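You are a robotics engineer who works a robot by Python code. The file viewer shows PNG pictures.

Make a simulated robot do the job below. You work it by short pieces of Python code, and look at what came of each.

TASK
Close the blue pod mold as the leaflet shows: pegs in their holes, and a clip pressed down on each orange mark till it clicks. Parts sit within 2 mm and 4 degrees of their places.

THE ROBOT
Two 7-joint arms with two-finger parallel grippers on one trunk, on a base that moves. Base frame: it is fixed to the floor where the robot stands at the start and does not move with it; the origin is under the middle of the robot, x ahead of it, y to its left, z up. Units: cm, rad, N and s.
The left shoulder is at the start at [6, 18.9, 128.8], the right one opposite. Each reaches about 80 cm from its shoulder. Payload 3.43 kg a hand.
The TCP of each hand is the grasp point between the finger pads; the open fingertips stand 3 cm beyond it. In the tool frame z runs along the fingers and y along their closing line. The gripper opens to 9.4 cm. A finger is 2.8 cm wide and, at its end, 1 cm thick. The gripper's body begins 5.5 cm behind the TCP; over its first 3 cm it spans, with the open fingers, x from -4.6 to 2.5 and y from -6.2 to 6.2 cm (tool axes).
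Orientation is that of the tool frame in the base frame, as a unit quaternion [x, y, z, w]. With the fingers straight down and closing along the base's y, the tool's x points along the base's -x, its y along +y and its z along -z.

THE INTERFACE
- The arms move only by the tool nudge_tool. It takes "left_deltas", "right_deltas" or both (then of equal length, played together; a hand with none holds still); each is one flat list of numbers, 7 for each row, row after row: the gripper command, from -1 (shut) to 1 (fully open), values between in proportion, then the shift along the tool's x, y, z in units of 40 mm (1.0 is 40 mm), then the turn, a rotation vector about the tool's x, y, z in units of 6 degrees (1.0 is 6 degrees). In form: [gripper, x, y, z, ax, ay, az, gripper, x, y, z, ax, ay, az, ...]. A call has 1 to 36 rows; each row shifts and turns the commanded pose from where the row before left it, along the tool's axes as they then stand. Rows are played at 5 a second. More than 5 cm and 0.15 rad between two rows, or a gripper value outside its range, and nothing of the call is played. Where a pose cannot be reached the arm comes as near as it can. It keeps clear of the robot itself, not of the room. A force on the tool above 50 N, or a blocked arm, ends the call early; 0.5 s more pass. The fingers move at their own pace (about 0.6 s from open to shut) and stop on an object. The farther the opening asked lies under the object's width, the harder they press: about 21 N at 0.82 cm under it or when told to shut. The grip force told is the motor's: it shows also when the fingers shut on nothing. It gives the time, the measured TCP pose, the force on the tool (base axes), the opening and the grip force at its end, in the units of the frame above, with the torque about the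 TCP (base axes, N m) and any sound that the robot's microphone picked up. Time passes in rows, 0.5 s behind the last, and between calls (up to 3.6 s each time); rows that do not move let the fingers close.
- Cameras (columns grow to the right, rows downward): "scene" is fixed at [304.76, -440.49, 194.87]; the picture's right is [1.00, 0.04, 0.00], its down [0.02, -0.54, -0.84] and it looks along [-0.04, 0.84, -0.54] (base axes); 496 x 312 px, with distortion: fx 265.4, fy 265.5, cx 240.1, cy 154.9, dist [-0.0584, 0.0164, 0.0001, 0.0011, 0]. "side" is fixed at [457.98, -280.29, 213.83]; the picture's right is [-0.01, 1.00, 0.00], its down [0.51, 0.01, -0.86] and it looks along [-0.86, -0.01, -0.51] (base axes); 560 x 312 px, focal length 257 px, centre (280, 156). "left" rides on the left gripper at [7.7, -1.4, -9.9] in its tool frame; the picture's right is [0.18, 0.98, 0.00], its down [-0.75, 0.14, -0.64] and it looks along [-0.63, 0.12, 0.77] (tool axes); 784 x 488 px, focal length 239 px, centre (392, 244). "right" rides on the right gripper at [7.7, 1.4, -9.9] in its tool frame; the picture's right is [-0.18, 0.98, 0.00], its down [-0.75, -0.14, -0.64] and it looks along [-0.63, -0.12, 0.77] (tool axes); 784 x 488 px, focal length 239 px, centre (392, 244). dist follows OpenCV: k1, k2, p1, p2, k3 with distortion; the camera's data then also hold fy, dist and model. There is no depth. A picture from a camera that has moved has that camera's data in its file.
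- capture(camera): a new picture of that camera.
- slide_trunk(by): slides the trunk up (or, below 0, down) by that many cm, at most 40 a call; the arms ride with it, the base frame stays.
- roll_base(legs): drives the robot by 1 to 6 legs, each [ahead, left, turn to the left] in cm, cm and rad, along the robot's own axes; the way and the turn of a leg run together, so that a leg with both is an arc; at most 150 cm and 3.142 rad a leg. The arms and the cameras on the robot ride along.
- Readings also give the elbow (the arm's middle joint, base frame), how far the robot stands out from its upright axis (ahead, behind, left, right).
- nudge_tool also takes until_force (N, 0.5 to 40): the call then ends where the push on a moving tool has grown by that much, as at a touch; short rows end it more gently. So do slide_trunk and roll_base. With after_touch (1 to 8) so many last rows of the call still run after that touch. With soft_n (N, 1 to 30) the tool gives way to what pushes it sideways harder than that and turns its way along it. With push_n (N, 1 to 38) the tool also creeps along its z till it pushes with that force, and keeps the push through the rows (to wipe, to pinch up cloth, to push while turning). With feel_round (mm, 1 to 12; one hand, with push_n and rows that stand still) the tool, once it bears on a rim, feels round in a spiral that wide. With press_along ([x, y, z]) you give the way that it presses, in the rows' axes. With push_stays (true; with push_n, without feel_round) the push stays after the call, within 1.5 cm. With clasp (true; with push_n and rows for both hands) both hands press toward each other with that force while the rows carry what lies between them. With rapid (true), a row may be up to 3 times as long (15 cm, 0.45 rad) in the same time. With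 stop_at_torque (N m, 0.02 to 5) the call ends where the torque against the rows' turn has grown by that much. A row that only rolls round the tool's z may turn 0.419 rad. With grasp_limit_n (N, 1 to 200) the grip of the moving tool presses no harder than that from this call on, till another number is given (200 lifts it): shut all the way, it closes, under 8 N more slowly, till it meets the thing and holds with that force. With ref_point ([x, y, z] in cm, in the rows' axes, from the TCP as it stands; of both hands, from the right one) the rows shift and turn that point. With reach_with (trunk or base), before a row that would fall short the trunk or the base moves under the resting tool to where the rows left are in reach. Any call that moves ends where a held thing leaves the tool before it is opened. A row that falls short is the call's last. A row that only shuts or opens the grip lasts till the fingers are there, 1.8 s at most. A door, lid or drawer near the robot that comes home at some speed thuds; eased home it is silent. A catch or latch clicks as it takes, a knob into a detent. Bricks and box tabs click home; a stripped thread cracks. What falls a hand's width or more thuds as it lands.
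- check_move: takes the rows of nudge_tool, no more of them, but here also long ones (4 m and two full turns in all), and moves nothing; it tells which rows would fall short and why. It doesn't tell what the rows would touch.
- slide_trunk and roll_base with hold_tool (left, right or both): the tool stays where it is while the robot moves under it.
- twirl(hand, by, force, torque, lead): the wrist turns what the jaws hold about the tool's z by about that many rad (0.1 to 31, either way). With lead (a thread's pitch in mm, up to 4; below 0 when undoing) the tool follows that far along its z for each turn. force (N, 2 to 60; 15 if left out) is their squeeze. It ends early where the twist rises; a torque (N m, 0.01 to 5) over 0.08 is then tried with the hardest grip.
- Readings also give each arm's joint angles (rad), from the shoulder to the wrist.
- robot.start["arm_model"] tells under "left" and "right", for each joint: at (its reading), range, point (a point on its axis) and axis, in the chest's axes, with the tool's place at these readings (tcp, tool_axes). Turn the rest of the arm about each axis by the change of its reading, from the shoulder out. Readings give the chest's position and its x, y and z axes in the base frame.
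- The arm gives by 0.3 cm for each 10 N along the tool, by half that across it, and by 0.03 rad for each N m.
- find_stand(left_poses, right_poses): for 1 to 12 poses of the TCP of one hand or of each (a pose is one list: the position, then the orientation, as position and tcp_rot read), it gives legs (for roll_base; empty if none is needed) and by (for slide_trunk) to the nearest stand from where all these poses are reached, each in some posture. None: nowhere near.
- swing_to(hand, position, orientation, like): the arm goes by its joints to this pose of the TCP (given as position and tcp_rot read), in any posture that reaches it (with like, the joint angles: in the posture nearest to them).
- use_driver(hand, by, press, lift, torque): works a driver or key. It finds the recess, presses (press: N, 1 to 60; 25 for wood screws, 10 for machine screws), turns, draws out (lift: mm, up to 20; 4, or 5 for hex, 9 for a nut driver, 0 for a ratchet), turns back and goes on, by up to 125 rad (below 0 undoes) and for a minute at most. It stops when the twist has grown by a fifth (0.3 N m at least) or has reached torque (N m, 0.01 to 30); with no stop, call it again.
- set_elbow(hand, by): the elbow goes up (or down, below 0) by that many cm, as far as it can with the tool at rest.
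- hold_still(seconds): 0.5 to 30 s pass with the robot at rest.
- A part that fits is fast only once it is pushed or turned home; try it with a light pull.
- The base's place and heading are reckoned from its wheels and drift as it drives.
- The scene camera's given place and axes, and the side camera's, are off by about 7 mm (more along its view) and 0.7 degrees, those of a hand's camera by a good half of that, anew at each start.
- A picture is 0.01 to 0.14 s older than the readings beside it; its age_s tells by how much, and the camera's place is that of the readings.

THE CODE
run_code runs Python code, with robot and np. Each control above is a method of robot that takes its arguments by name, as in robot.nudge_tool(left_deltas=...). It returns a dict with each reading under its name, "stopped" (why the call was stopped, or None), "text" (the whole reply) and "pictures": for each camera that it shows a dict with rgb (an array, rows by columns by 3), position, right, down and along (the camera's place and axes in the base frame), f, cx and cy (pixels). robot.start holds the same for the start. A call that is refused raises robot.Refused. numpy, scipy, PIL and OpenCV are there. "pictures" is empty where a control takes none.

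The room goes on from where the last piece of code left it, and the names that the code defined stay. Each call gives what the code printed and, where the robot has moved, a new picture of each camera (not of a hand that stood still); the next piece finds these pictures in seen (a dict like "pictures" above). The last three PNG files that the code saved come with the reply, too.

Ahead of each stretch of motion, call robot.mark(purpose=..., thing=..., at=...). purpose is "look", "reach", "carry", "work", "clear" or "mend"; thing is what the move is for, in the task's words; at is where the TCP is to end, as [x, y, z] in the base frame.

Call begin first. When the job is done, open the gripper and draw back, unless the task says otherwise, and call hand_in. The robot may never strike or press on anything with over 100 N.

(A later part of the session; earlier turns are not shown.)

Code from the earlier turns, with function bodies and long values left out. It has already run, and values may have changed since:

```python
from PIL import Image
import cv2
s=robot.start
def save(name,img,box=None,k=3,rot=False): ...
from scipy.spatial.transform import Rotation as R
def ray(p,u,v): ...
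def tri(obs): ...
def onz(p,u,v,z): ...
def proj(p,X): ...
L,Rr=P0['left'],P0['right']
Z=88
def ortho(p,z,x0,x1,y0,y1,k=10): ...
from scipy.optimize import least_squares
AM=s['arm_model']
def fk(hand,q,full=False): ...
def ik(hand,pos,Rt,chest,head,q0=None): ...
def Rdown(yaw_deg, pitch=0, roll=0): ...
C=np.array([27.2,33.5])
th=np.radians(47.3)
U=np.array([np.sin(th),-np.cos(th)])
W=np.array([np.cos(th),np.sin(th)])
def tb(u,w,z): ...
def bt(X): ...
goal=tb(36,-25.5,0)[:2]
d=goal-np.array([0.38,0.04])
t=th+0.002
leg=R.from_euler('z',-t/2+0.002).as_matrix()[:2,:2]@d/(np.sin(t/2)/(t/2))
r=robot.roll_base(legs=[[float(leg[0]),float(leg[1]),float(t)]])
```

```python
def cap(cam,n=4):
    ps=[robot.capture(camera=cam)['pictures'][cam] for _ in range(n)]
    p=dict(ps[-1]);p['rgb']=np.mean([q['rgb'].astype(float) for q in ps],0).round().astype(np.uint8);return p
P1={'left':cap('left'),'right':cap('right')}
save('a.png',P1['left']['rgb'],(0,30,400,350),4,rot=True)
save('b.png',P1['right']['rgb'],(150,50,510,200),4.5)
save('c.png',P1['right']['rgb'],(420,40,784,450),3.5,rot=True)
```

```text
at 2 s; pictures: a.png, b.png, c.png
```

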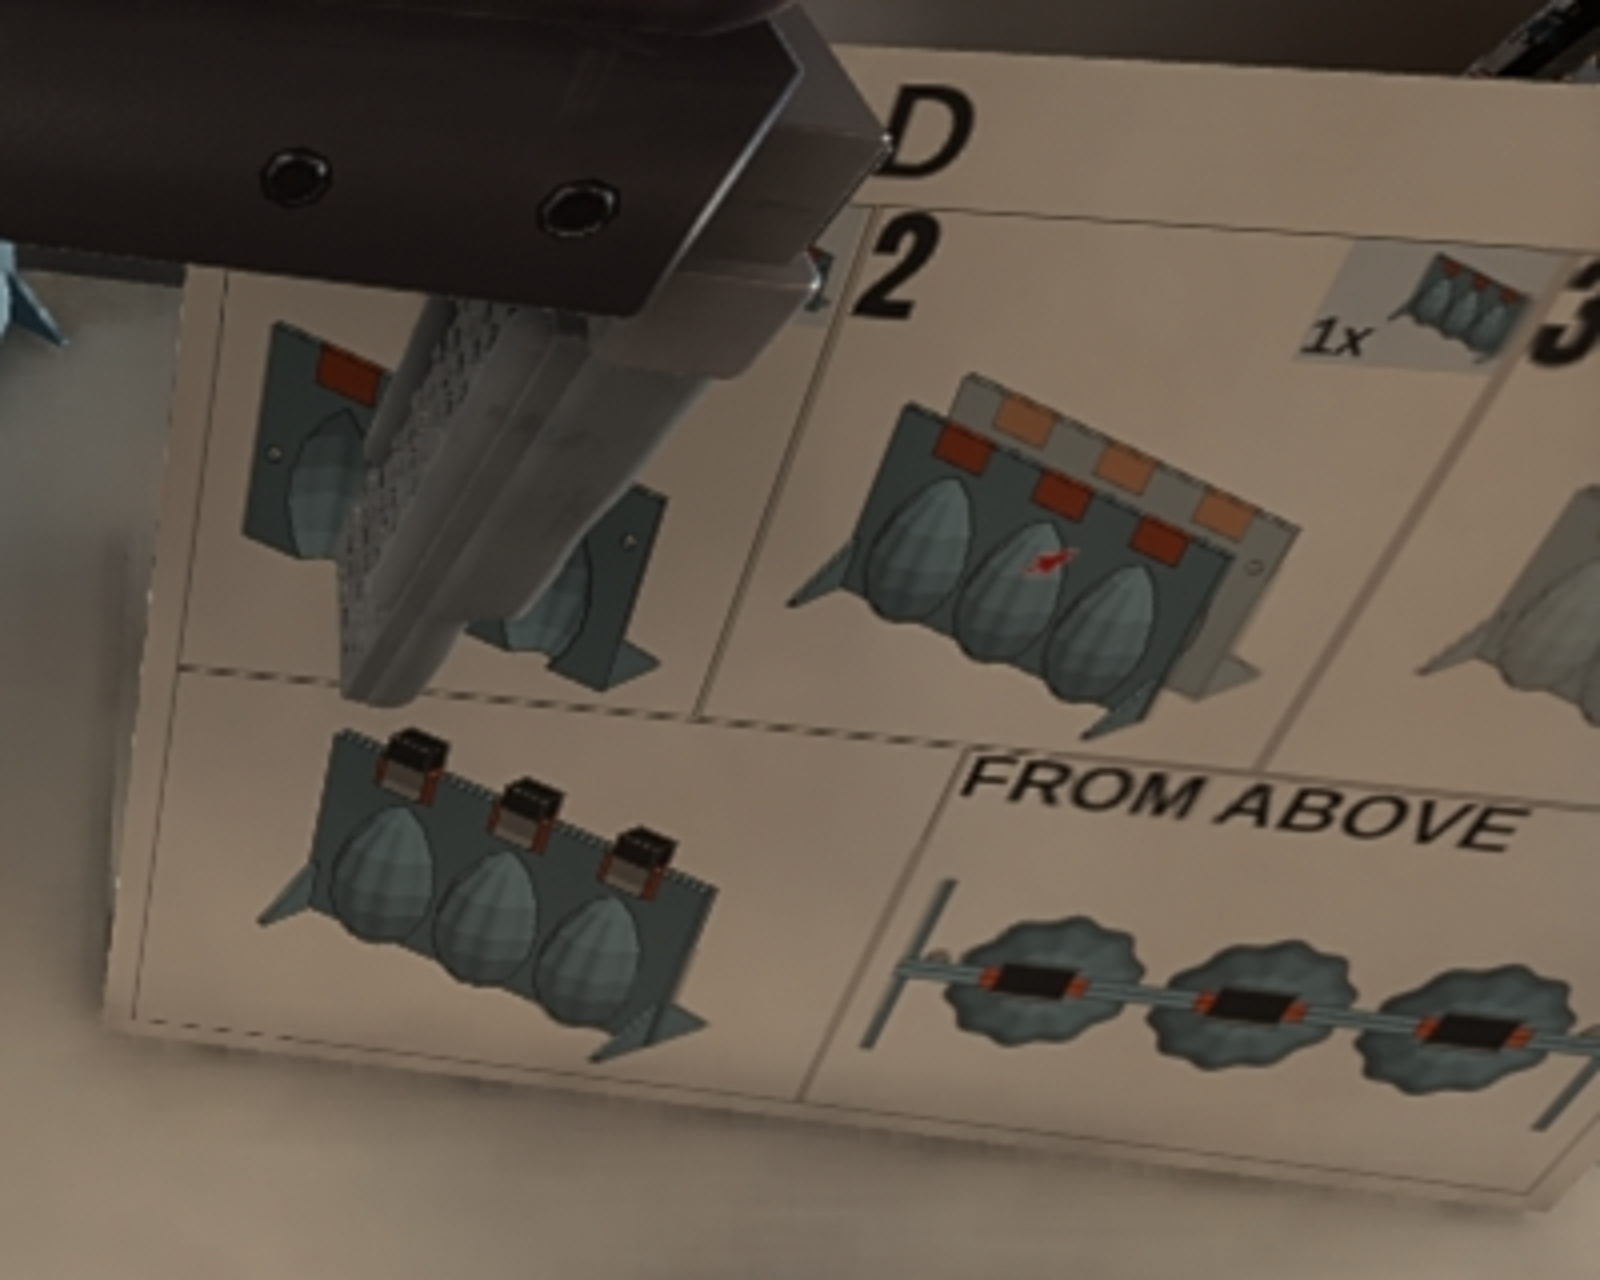

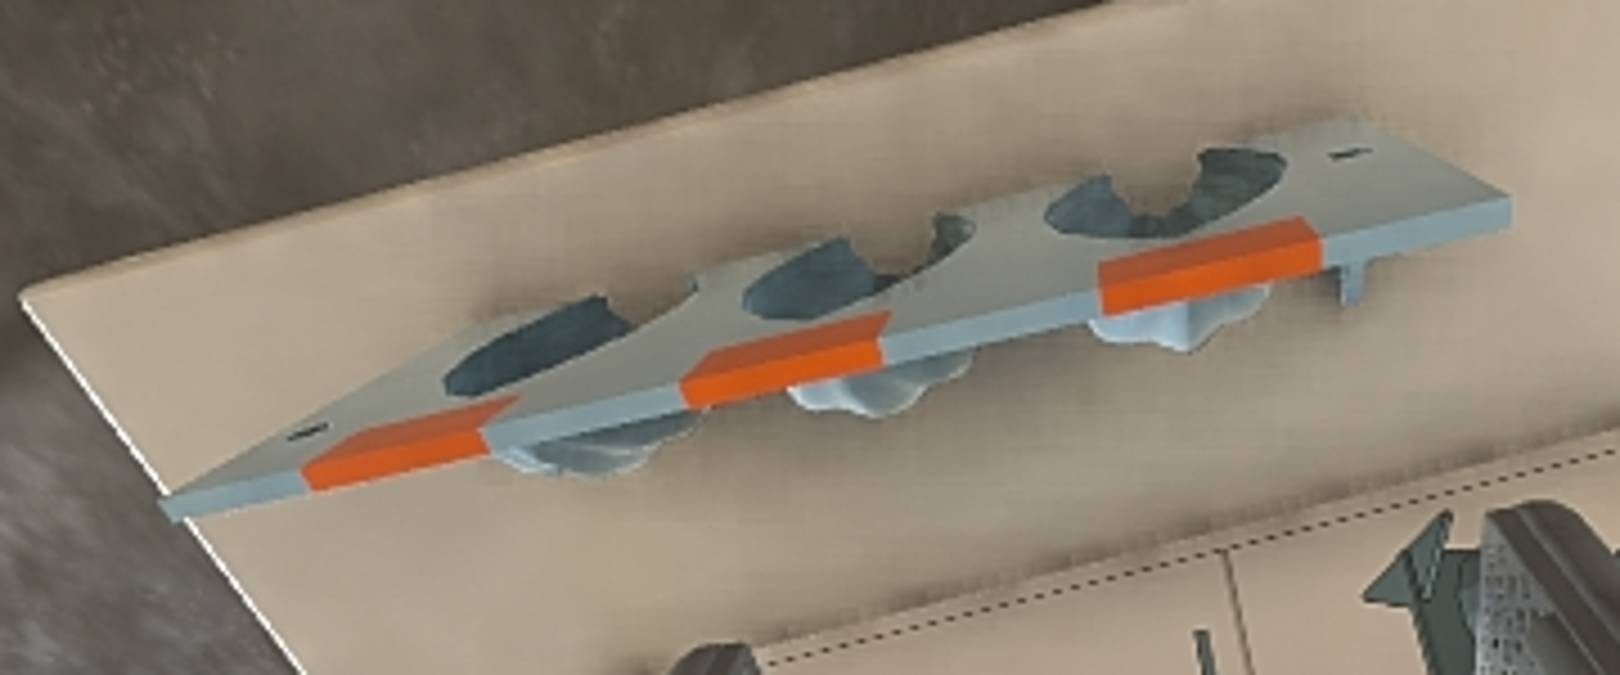

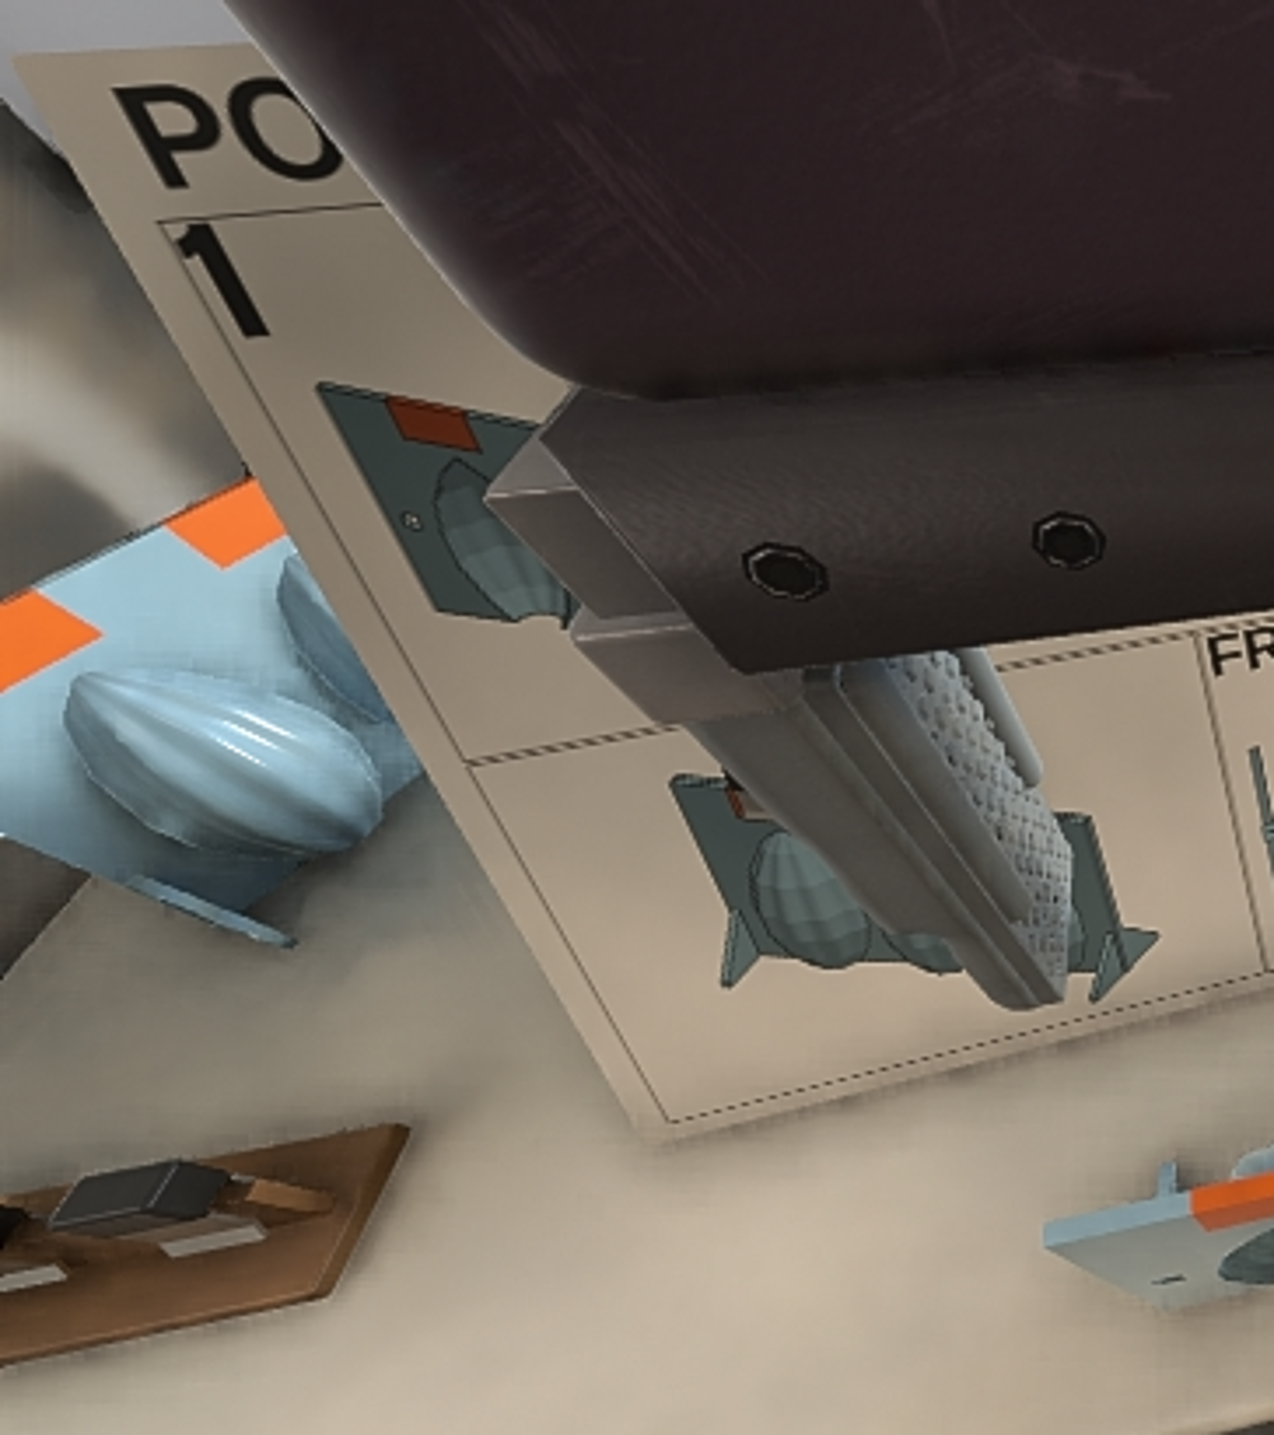

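```python
from PIL import ImageDraw
def zoom(p,box,k,pts=None,lines=None,gamma=1.0,step=10):
    img=p['rgb']
    if gamma!=1: img=(255*(img/255.)**gamma).astype(np.uint8)
    im=Image.fromarray(img).crop(box);im=im.resize((int(im.width*k),int(im.height*k)),Image.BICUBIC)
    d=ImageDraw.Draw(im)
    for x in range((box[0]//step+1)*step,box[2],step):
        d.line([((x-box[0])*k,0),((x-box[0])*k,6)],fill=(255,255,0));d.text(((x-box[0])*k-8,8),str(x),fill=(255,255,0))
    for y in range((box[1]//step+1)*step,box[3],step):
        d.line([(0,(y-box[1])*k),(6,(y-box[1])*k)],fill=(255,255,0));d.text((8,(y-box[1])*k-5),str(y),fill=(255,255,0))
    if pts is not None:
        for u,v in pts:
            x,y=(u-box[0])*k,(v-box[1])*k;d.ellipse([x-3,y-3,x+3,y+3],outline=(0,255,0))
    if lines is not None:
        for ln in lines:
            d.line([((u-box[0])*k,(v-box[1])*k) for u,v in ln],fill=(0,255,0))
    return im
def stack(ims,name,horiz=False):
    if horiz:
        o=Image.new('RGB',(sum(i.width for i in ims),max(i.height for i in ims)));x=0
        for i in ims:o.paste(i,(x,0));x+=i.width
    else:
        o=Image.new('RGB',(max(i.width for i in ims),sum(i.height for i in ims)));y=0
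        for i in ims:o.paste(i,(0,y));y+=i.height
    o.save(name)
L1,R1=P1['left'],P1['right']
stack([zoom(L1,(360,70,570,160),7,gamma=.7),zoom(L1,(360,175,570,305),7,gamma=.7)],'a.png')
stack([zoom(R1,(584,40,784,150),7,gamma=.8),zoom(R1,(584,165,784,275),7,gamma=.8)],'b.png')
print(bt(tri([(L1,375,92),(R1,784-657/3.5,450-1148/3.5)])[0]))
print(bt(tri([(L1,442,83),(R1,784-328/3.5,450-1297/3.5)])[0]),tri([(L1,442,83),(R1,784-328/3.5,450-1297/3.5)]))
print(bt(tri([(L1,465,187),(R1,784-297/3.5,450-945/3.5)])[0]),tri([(L1,465,187),(R1,784-297/3.5,450-945/3.5)]))
print(bt(tri([(L1,227,20),(R1,150+1352/4.5,50+305/4.5)])[0]),tri([(L1,227,20),(R1,150+1352/4.5,50+305/4.5)]))
for u,v in [(162,498),(172,520),(1510,197),(1510,228)]: print(bt(onz(R1,150+u/4.5,50+v/4.5,100)))
for u,v in [(20,298),(1100,8),(605,296),(695,277),(1108,175),(1200,153)]: print(bt(onz(R1,150+u/4.5,50+v/4.5,88)))
print(bt(onz(L1,616,25,88)),bt(onz(L1,505,233,88)))
```

```text
[26.12 10.93 88.55]
[18.09  8.44 88.8 ] (array([46.22, 27.44, 88.8 ]), [0.49, 0.49])
[10.32 21.25 88.88] (array([49.19, 42.12, 88.88]), [0.37, 0.37])
[42.77  7.13 88.55] (array([63.47,  9.73, 88.55]), [0.35, 0.35])
[ 65.64   2.94 100.  ]
[ 65.75   3.33 100.  ]
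[ 42.29   2.92 100.  ]
[ 42.27   3.33 100.  ]
[76.51  0.   88.  ]
[47.89 -0.28 88.  ]
[61.59  2.93 88.  ]
[59.11  2.97 88.  ]
[48.3   2.87 88.  ]
[46.04  2.86 88.  ]
[ 0.58  0.46 88.  ] [-0.89 29.71 88.  ]
at 2 s; pictures: a.png, b.png
```

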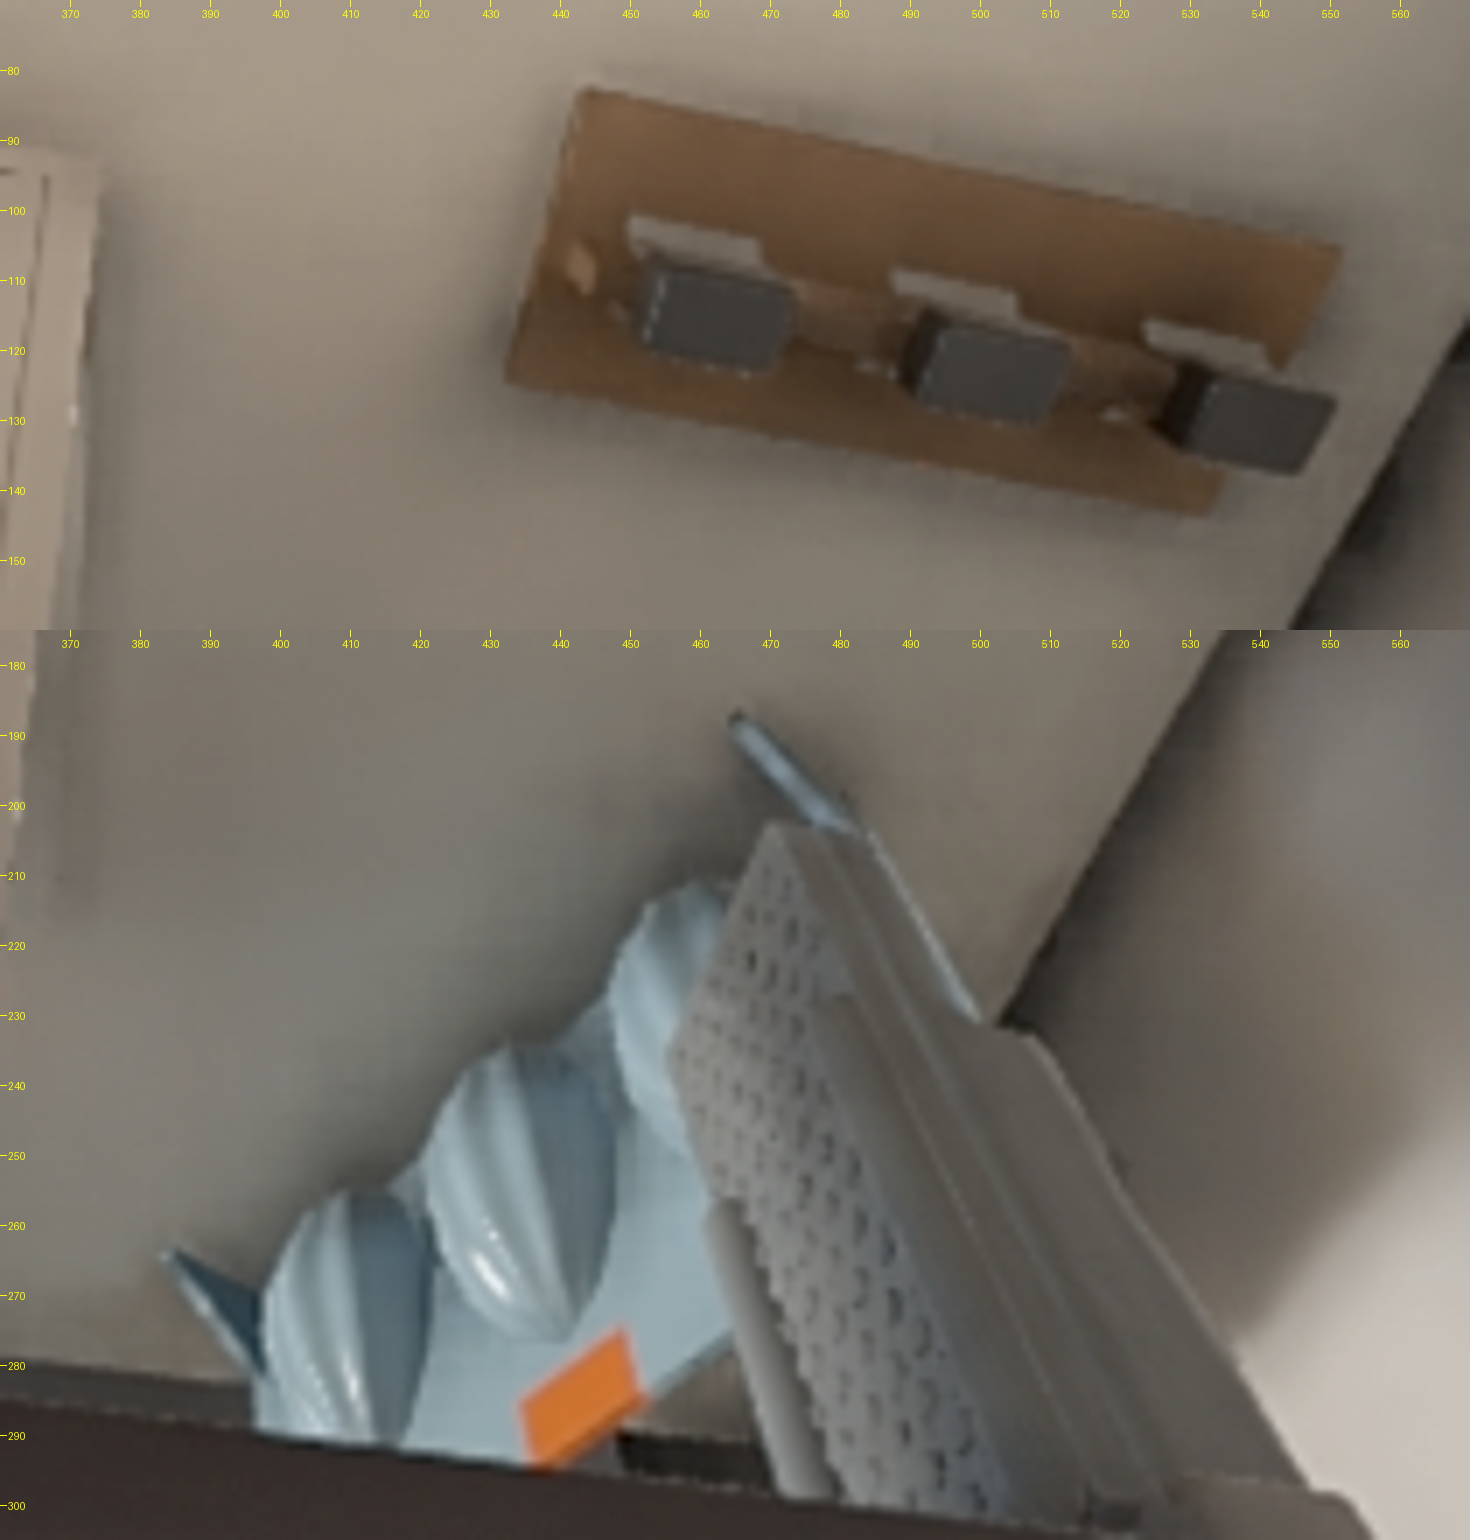

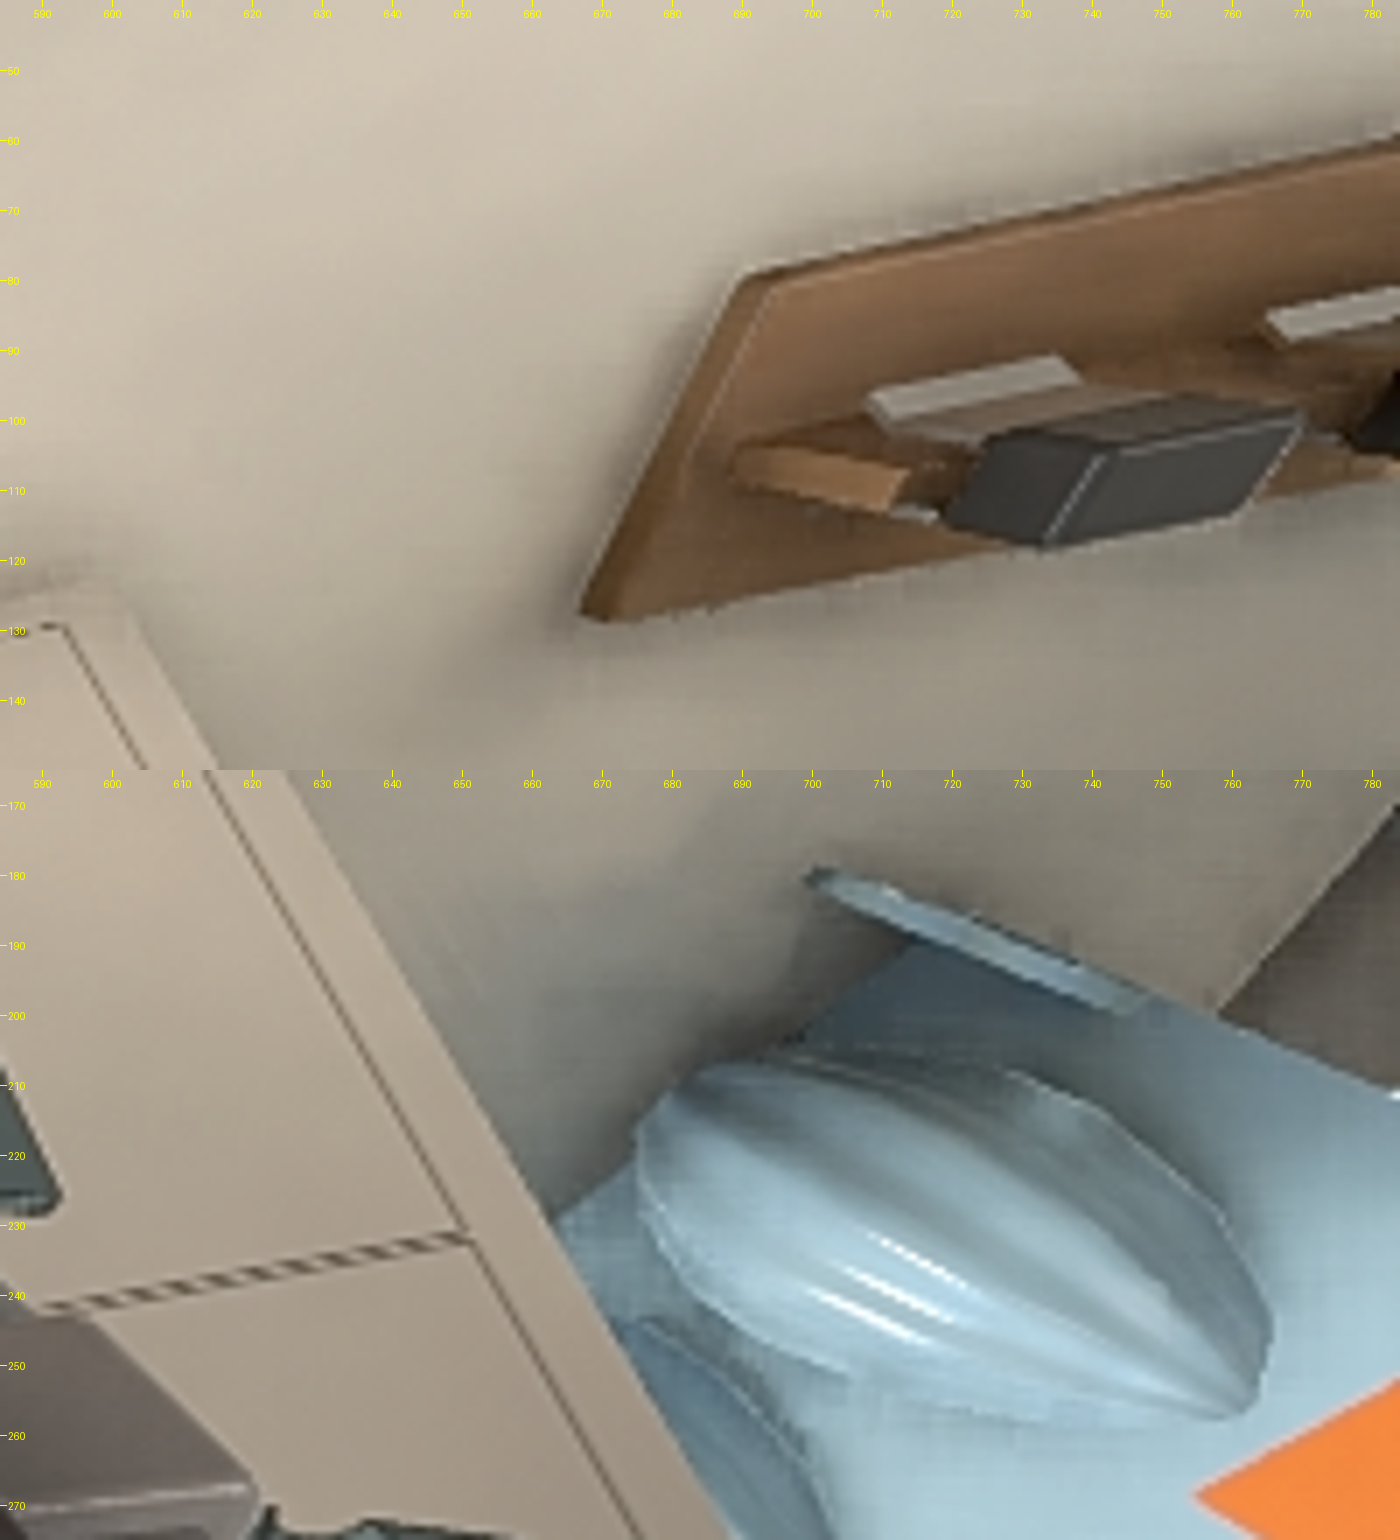

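```python
from scipy.interpolate import CubicSpline,PchipInterpolator
from scipy.spatial.transform import Slerp
last=r
def pose(h): return np.array(last[h+'_position'],float),R.from_quat(last[h+'_tcp_rot']).as_matrix()
def g_of(cm): return float(np.clip(cm/9.4*2-1,-1,1))
GR={'left':1.0,'right':1.0}
def path(h,wps,n=None,vmax=3.6,wmax=0.125):
    # wps: list of (pos,Rot,grip)
    p0,R0=pose(h);ps=[p0]+[np.array(w[0],float) for w in wps];Rs=[R0]+[w[1] for w in wps];gs=[GR[h]]+[w[2] for w in wps]
    c=[max(np.linalg.norm(ps[i+1]-ps[i])/vmax,R.from_matrix(Rs[i].T@Rs[i+1]).magnitude()/wmax,.05) for i in range(len(wps))]
    t=np.r_[0,np.cumsum(c)]
    nmin=int(np.ceil(t[-1]))+2
    if n is None: return nmin
    k=np.arange(n)+.5;ramp=min(2.5,n/2);v=np.minimum(1,np.minimum(k,n-k)/ramp);ss=np.cumsum(v)/v.sum()*t[-1];ss=np.minimum(ss,t[-1])
    P=PchipInterpolator(t,np.array([bt(p) for p in ps]))(ss);P=np.array([tb(*p) for p in P])
    Q=Slerp(t,R.from_matrix(Rs))(ss).as_matrix();G=np.interp(ss,t,gs)
    return P,Q,G
def rows(h,P,Q,G):
    p,Rm=pose(h);out=[]
    for a,b,g in zip(P,Q,G):
        out+=[float(np.clip(g,-1,1))]+list(Rm.T@(a-p)/4)+list(R.from_matrix(Rm.T@b).as_rotvec()/np.radians(6));p,Rm=a,b
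    return [float(x) for x in out]
def plan(n=None,**hw):
    kw={k:hw.pop(k) for k in ('vmax','wmax') if k in hw}
    n=n or max(path(h,w,**kw) for h,w in hw.items())
    return {h+'_deltas':rows(h,*path(h,w,n,**kw)) for h,w in hw.items()}
def ypr(Rm):
    e=R.from_matrix(Rm@np.diag([-1.,1,-1])).as_euler('ZYX',degrees=True);e[0]-=np.degrees(th);return e
def show():
    print('stopped:',last['stopped'],'clock',last['clock'],'chest',last['chest position'])
    for h in ('left','right'):
        p,Rm=pose(h);F=np.array(last[h+'_wrist_force'])
        print(h,'uwz',bt(p),'ypr',ypr(Rm),'open',last[h+'_opening'],'gf',last[h+'_gripper_force'],'F(uwz)',np.array([F[:2]@U,F[:2]@W,F[2]]),'T',last[h+'_wrist_torque'],'q',last[h+'_joint angles'])
    for ln in last['text'].split('\n'):
        if not ln.startswith(('left_','right_','clock','trunk','robot x','stands','chest')): print('>>',ln)
def go(d,**kw):
    global last
    last=robot.nudge_tool(**d,**kw)
    for h in ('left','right'):
        if h+'_deltas' in d: GR[h]=d[h+'_deltas'][-7]
    show()
TH=np.degrees(th)
def Rt(yaw,pitch=0,roll=0): return Rdown(TH+yaw,pitch,roll)
a1,a2=bt(onz(L1,465,187,88.3)),bt(onz(L1,383.3,264,88.3));print(a1,a2,np.linalg.norm(a2-a1),np.degrees(np.arctan2(-(a2-a1)[0],(a2-a1)[1])))
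print(bt(onz(L1,444.5,290.5,100)))
show()
d=plan(left=[(tb(15,21,112.5),Rt(-12),g_of(6)),(tb(11.2,33.0,106),Rt(-27),g_of(4))],right=[(tb(54,3.1,106),Rt(90),g_of(4))])
print(len(d['left_deltas'])//7)
print(robot.check_move(**d)['text'])
```

```text
[10.15 21.88 88.3 ] [20.65 41.48 88.3 ] 22.23355812974105 -28.16245999575347
[ 11.74  34.13 100.  ]
stopped: None clock 2.4 chest [36.71, -9.16, 128.68]
left uwz [ 23.5   14.17 114.09] ypr [-0.63  0.15 -0.06] open 9.43 gf 0.1 F(uwz) [ 0.36  0.06 -0.1 ] T [0.01, 0.04, -0.02] q [-0.18, 0.257, 0.33, 1.969, 0.0, 0.586, 0.178]
right uwz [ 49.61   7.07 109.04] ypr [-0.63  0.21  0.09] open 9.4 gf 0.0 F(uwz) [ 0.36  0.06 -0.4 ] T [0.01, 0.01, 0.03] q [-0.213, 0.286, 0.325, 2.271, -0.002, 0.258, 0.215]
15
every row is in reach
at 2 s; pictures: scene, side
```

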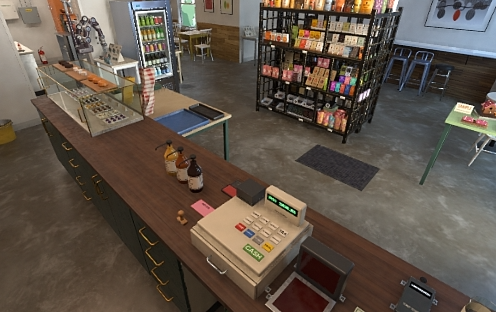

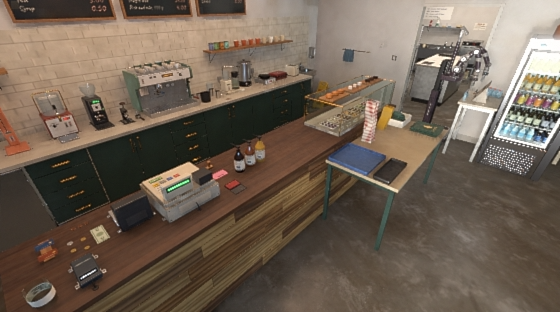

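```python
robot.mark(purpose="reach",thing="blue pod mold halves",at=list(tb(54,3.1,106)))
d=plan(left=[(tb(15,21,112.5),Rt(-12),g_of(6)),(tb(11.5,33.6,106),Rt(-28),g_of(4))],right=[(tb(54,3.1,106),Rt(90),g_of(4))])
go(d)
P2={'left':cap('left'),'right':cap('right')};S2=last
save('a.png',P2['left']['rgb'],(200,0,600,300),4)
save('b.png',P2['right']['rgb'],None,2)
```

```text
stopped: None clock 6.7 chest [36.37, -9.33, 128.56]
left uwz [ 11.52  33.41 106.19] ypr [-28.19  -0.11  -0.02] open 3.89 gf 0.1 F(uwz) [-0.81  0.88  0.  ] T [-0.04, 0.01, -0.04] q [0.117, 1.026, 0.073, 1.141, 0.0, 0.899, -0.595]
right uwz [ 53.74   2.81 106.02] ypr [89.99  0.11 -0.04] open 3.99 gf 0.1 F(uwz) [ 0.23  0.49 -1.3 ] T [0.03, 0.03, -0.02] q [-0.056, 0.257, 0.473, 2.354, -0.019, 0.056, -1.506]
>> left joints allow a turn about the tool's z of: [2.269, -3.491]
>> right joints allow a turn about the tool's z of: [6.283, -4.189]
at 7 s; pictures: scene, right, left, side, a.png, b.png
```

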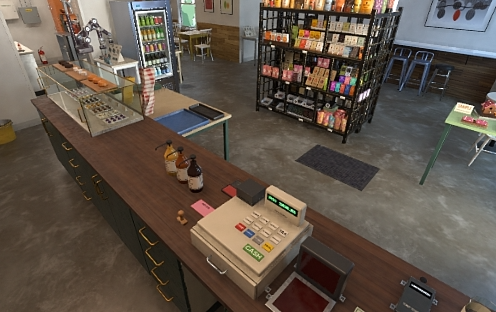

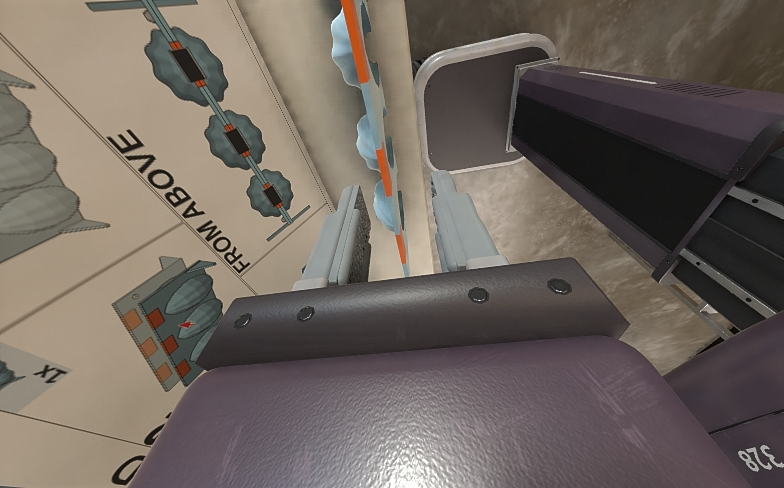

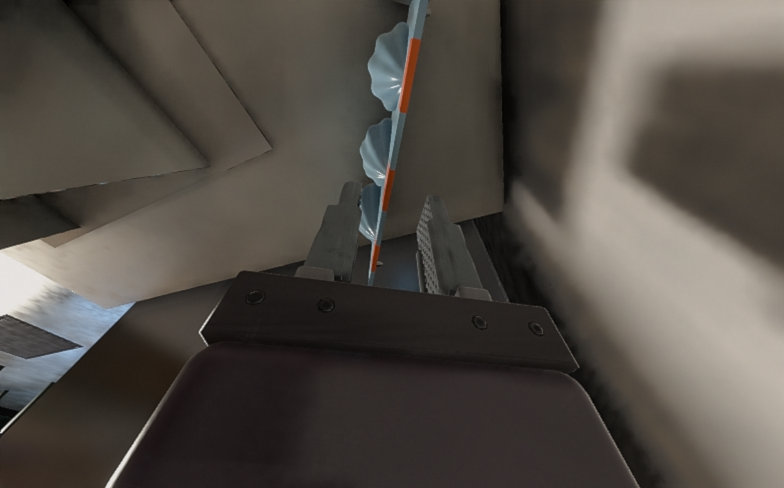

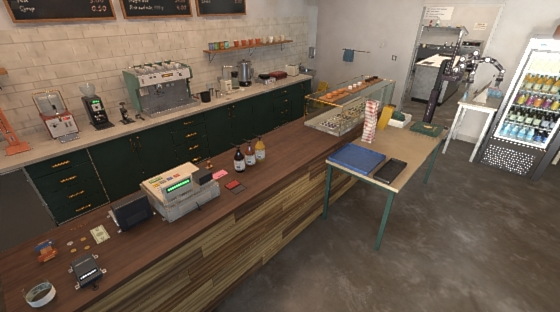

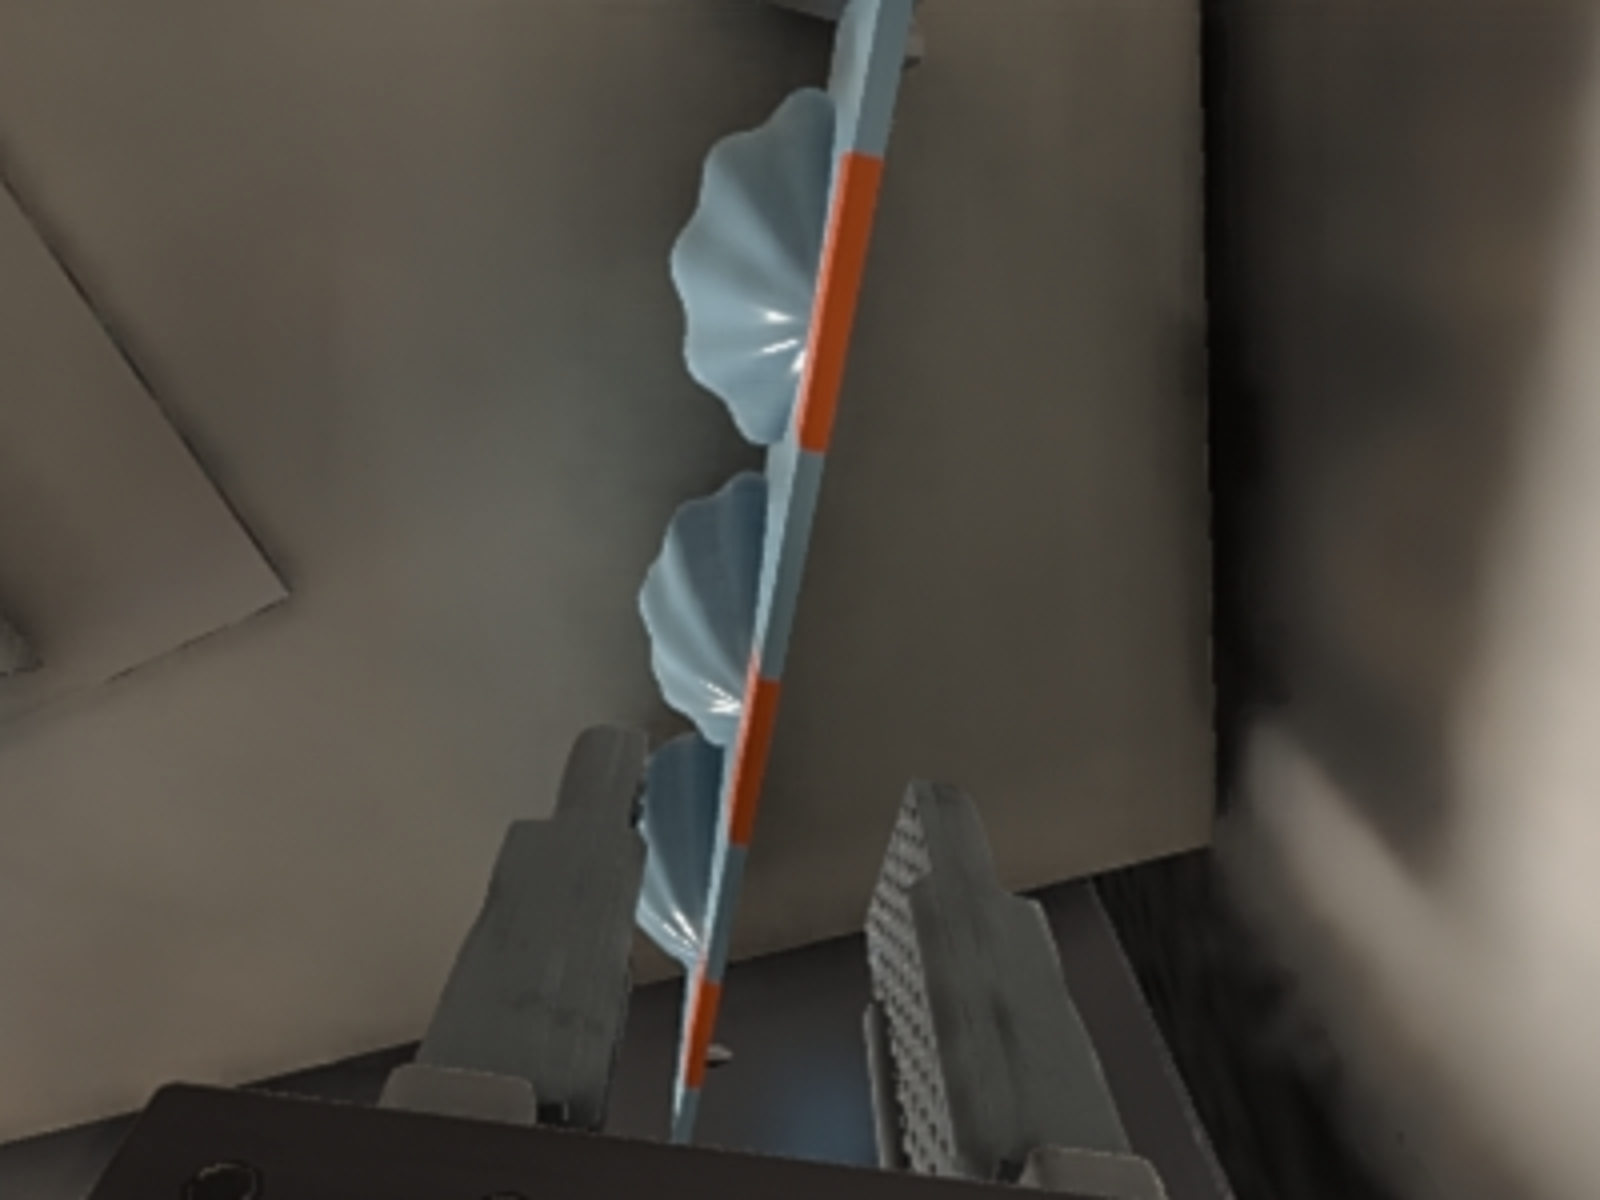

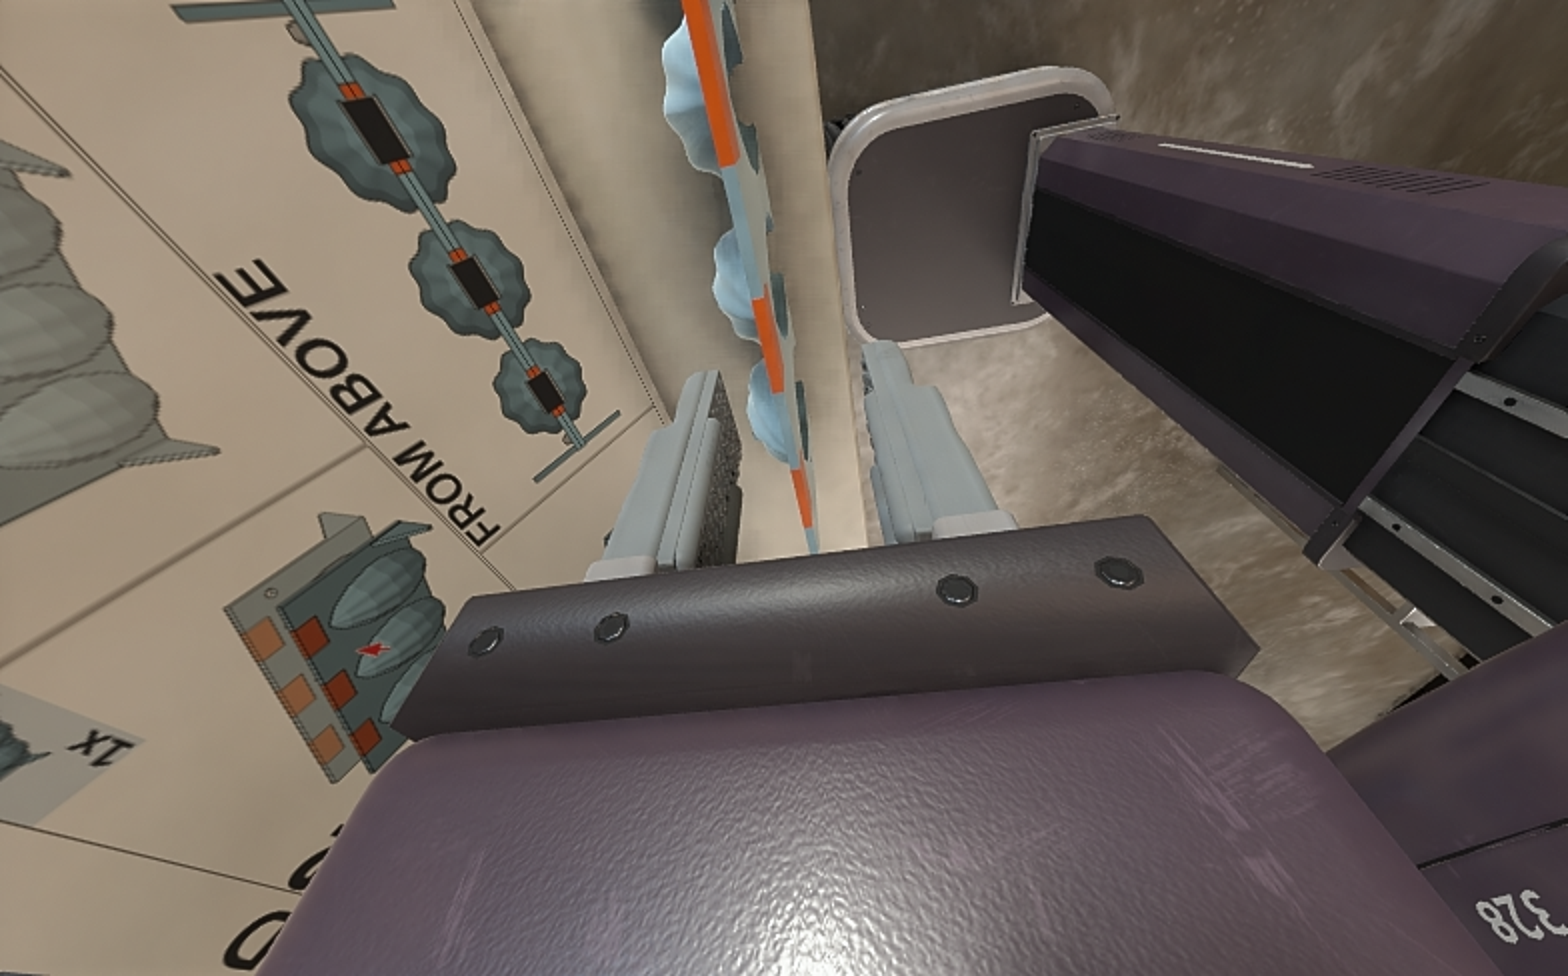

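```python
L2,R2=P2['left'],P2['right']
stack([zoom(R1,(180,125,310,172),12),zoom(R1,(295,95,425,145),12),zoom(R1,(385,70,495,115),12)],'a.png')
stack([zoom(R2,(335,50,405,165),10),zoom(R2,(365,165,435,280),10)],'b.png',True)
stack([zoom(L2,(390,0,440,120),10),zoom(L2,(355,165,415,290),10)],'c.png',True)
for p in (L1,R1,L2,R2): print(bt(p['position']))
print(robot.capture(camera='left').keys())
```

```text
[ 24.93   6.47 124.06]
[ 48.03  -0.78 119.  ]
[  9.19  26.03 116.13]
[ 61.47   1.27 116.1 ]
dict_keys(['stopped', 'text', 'taken', 'pictures'])
at 7 s; pictures: a.png, b.png, c.png
```

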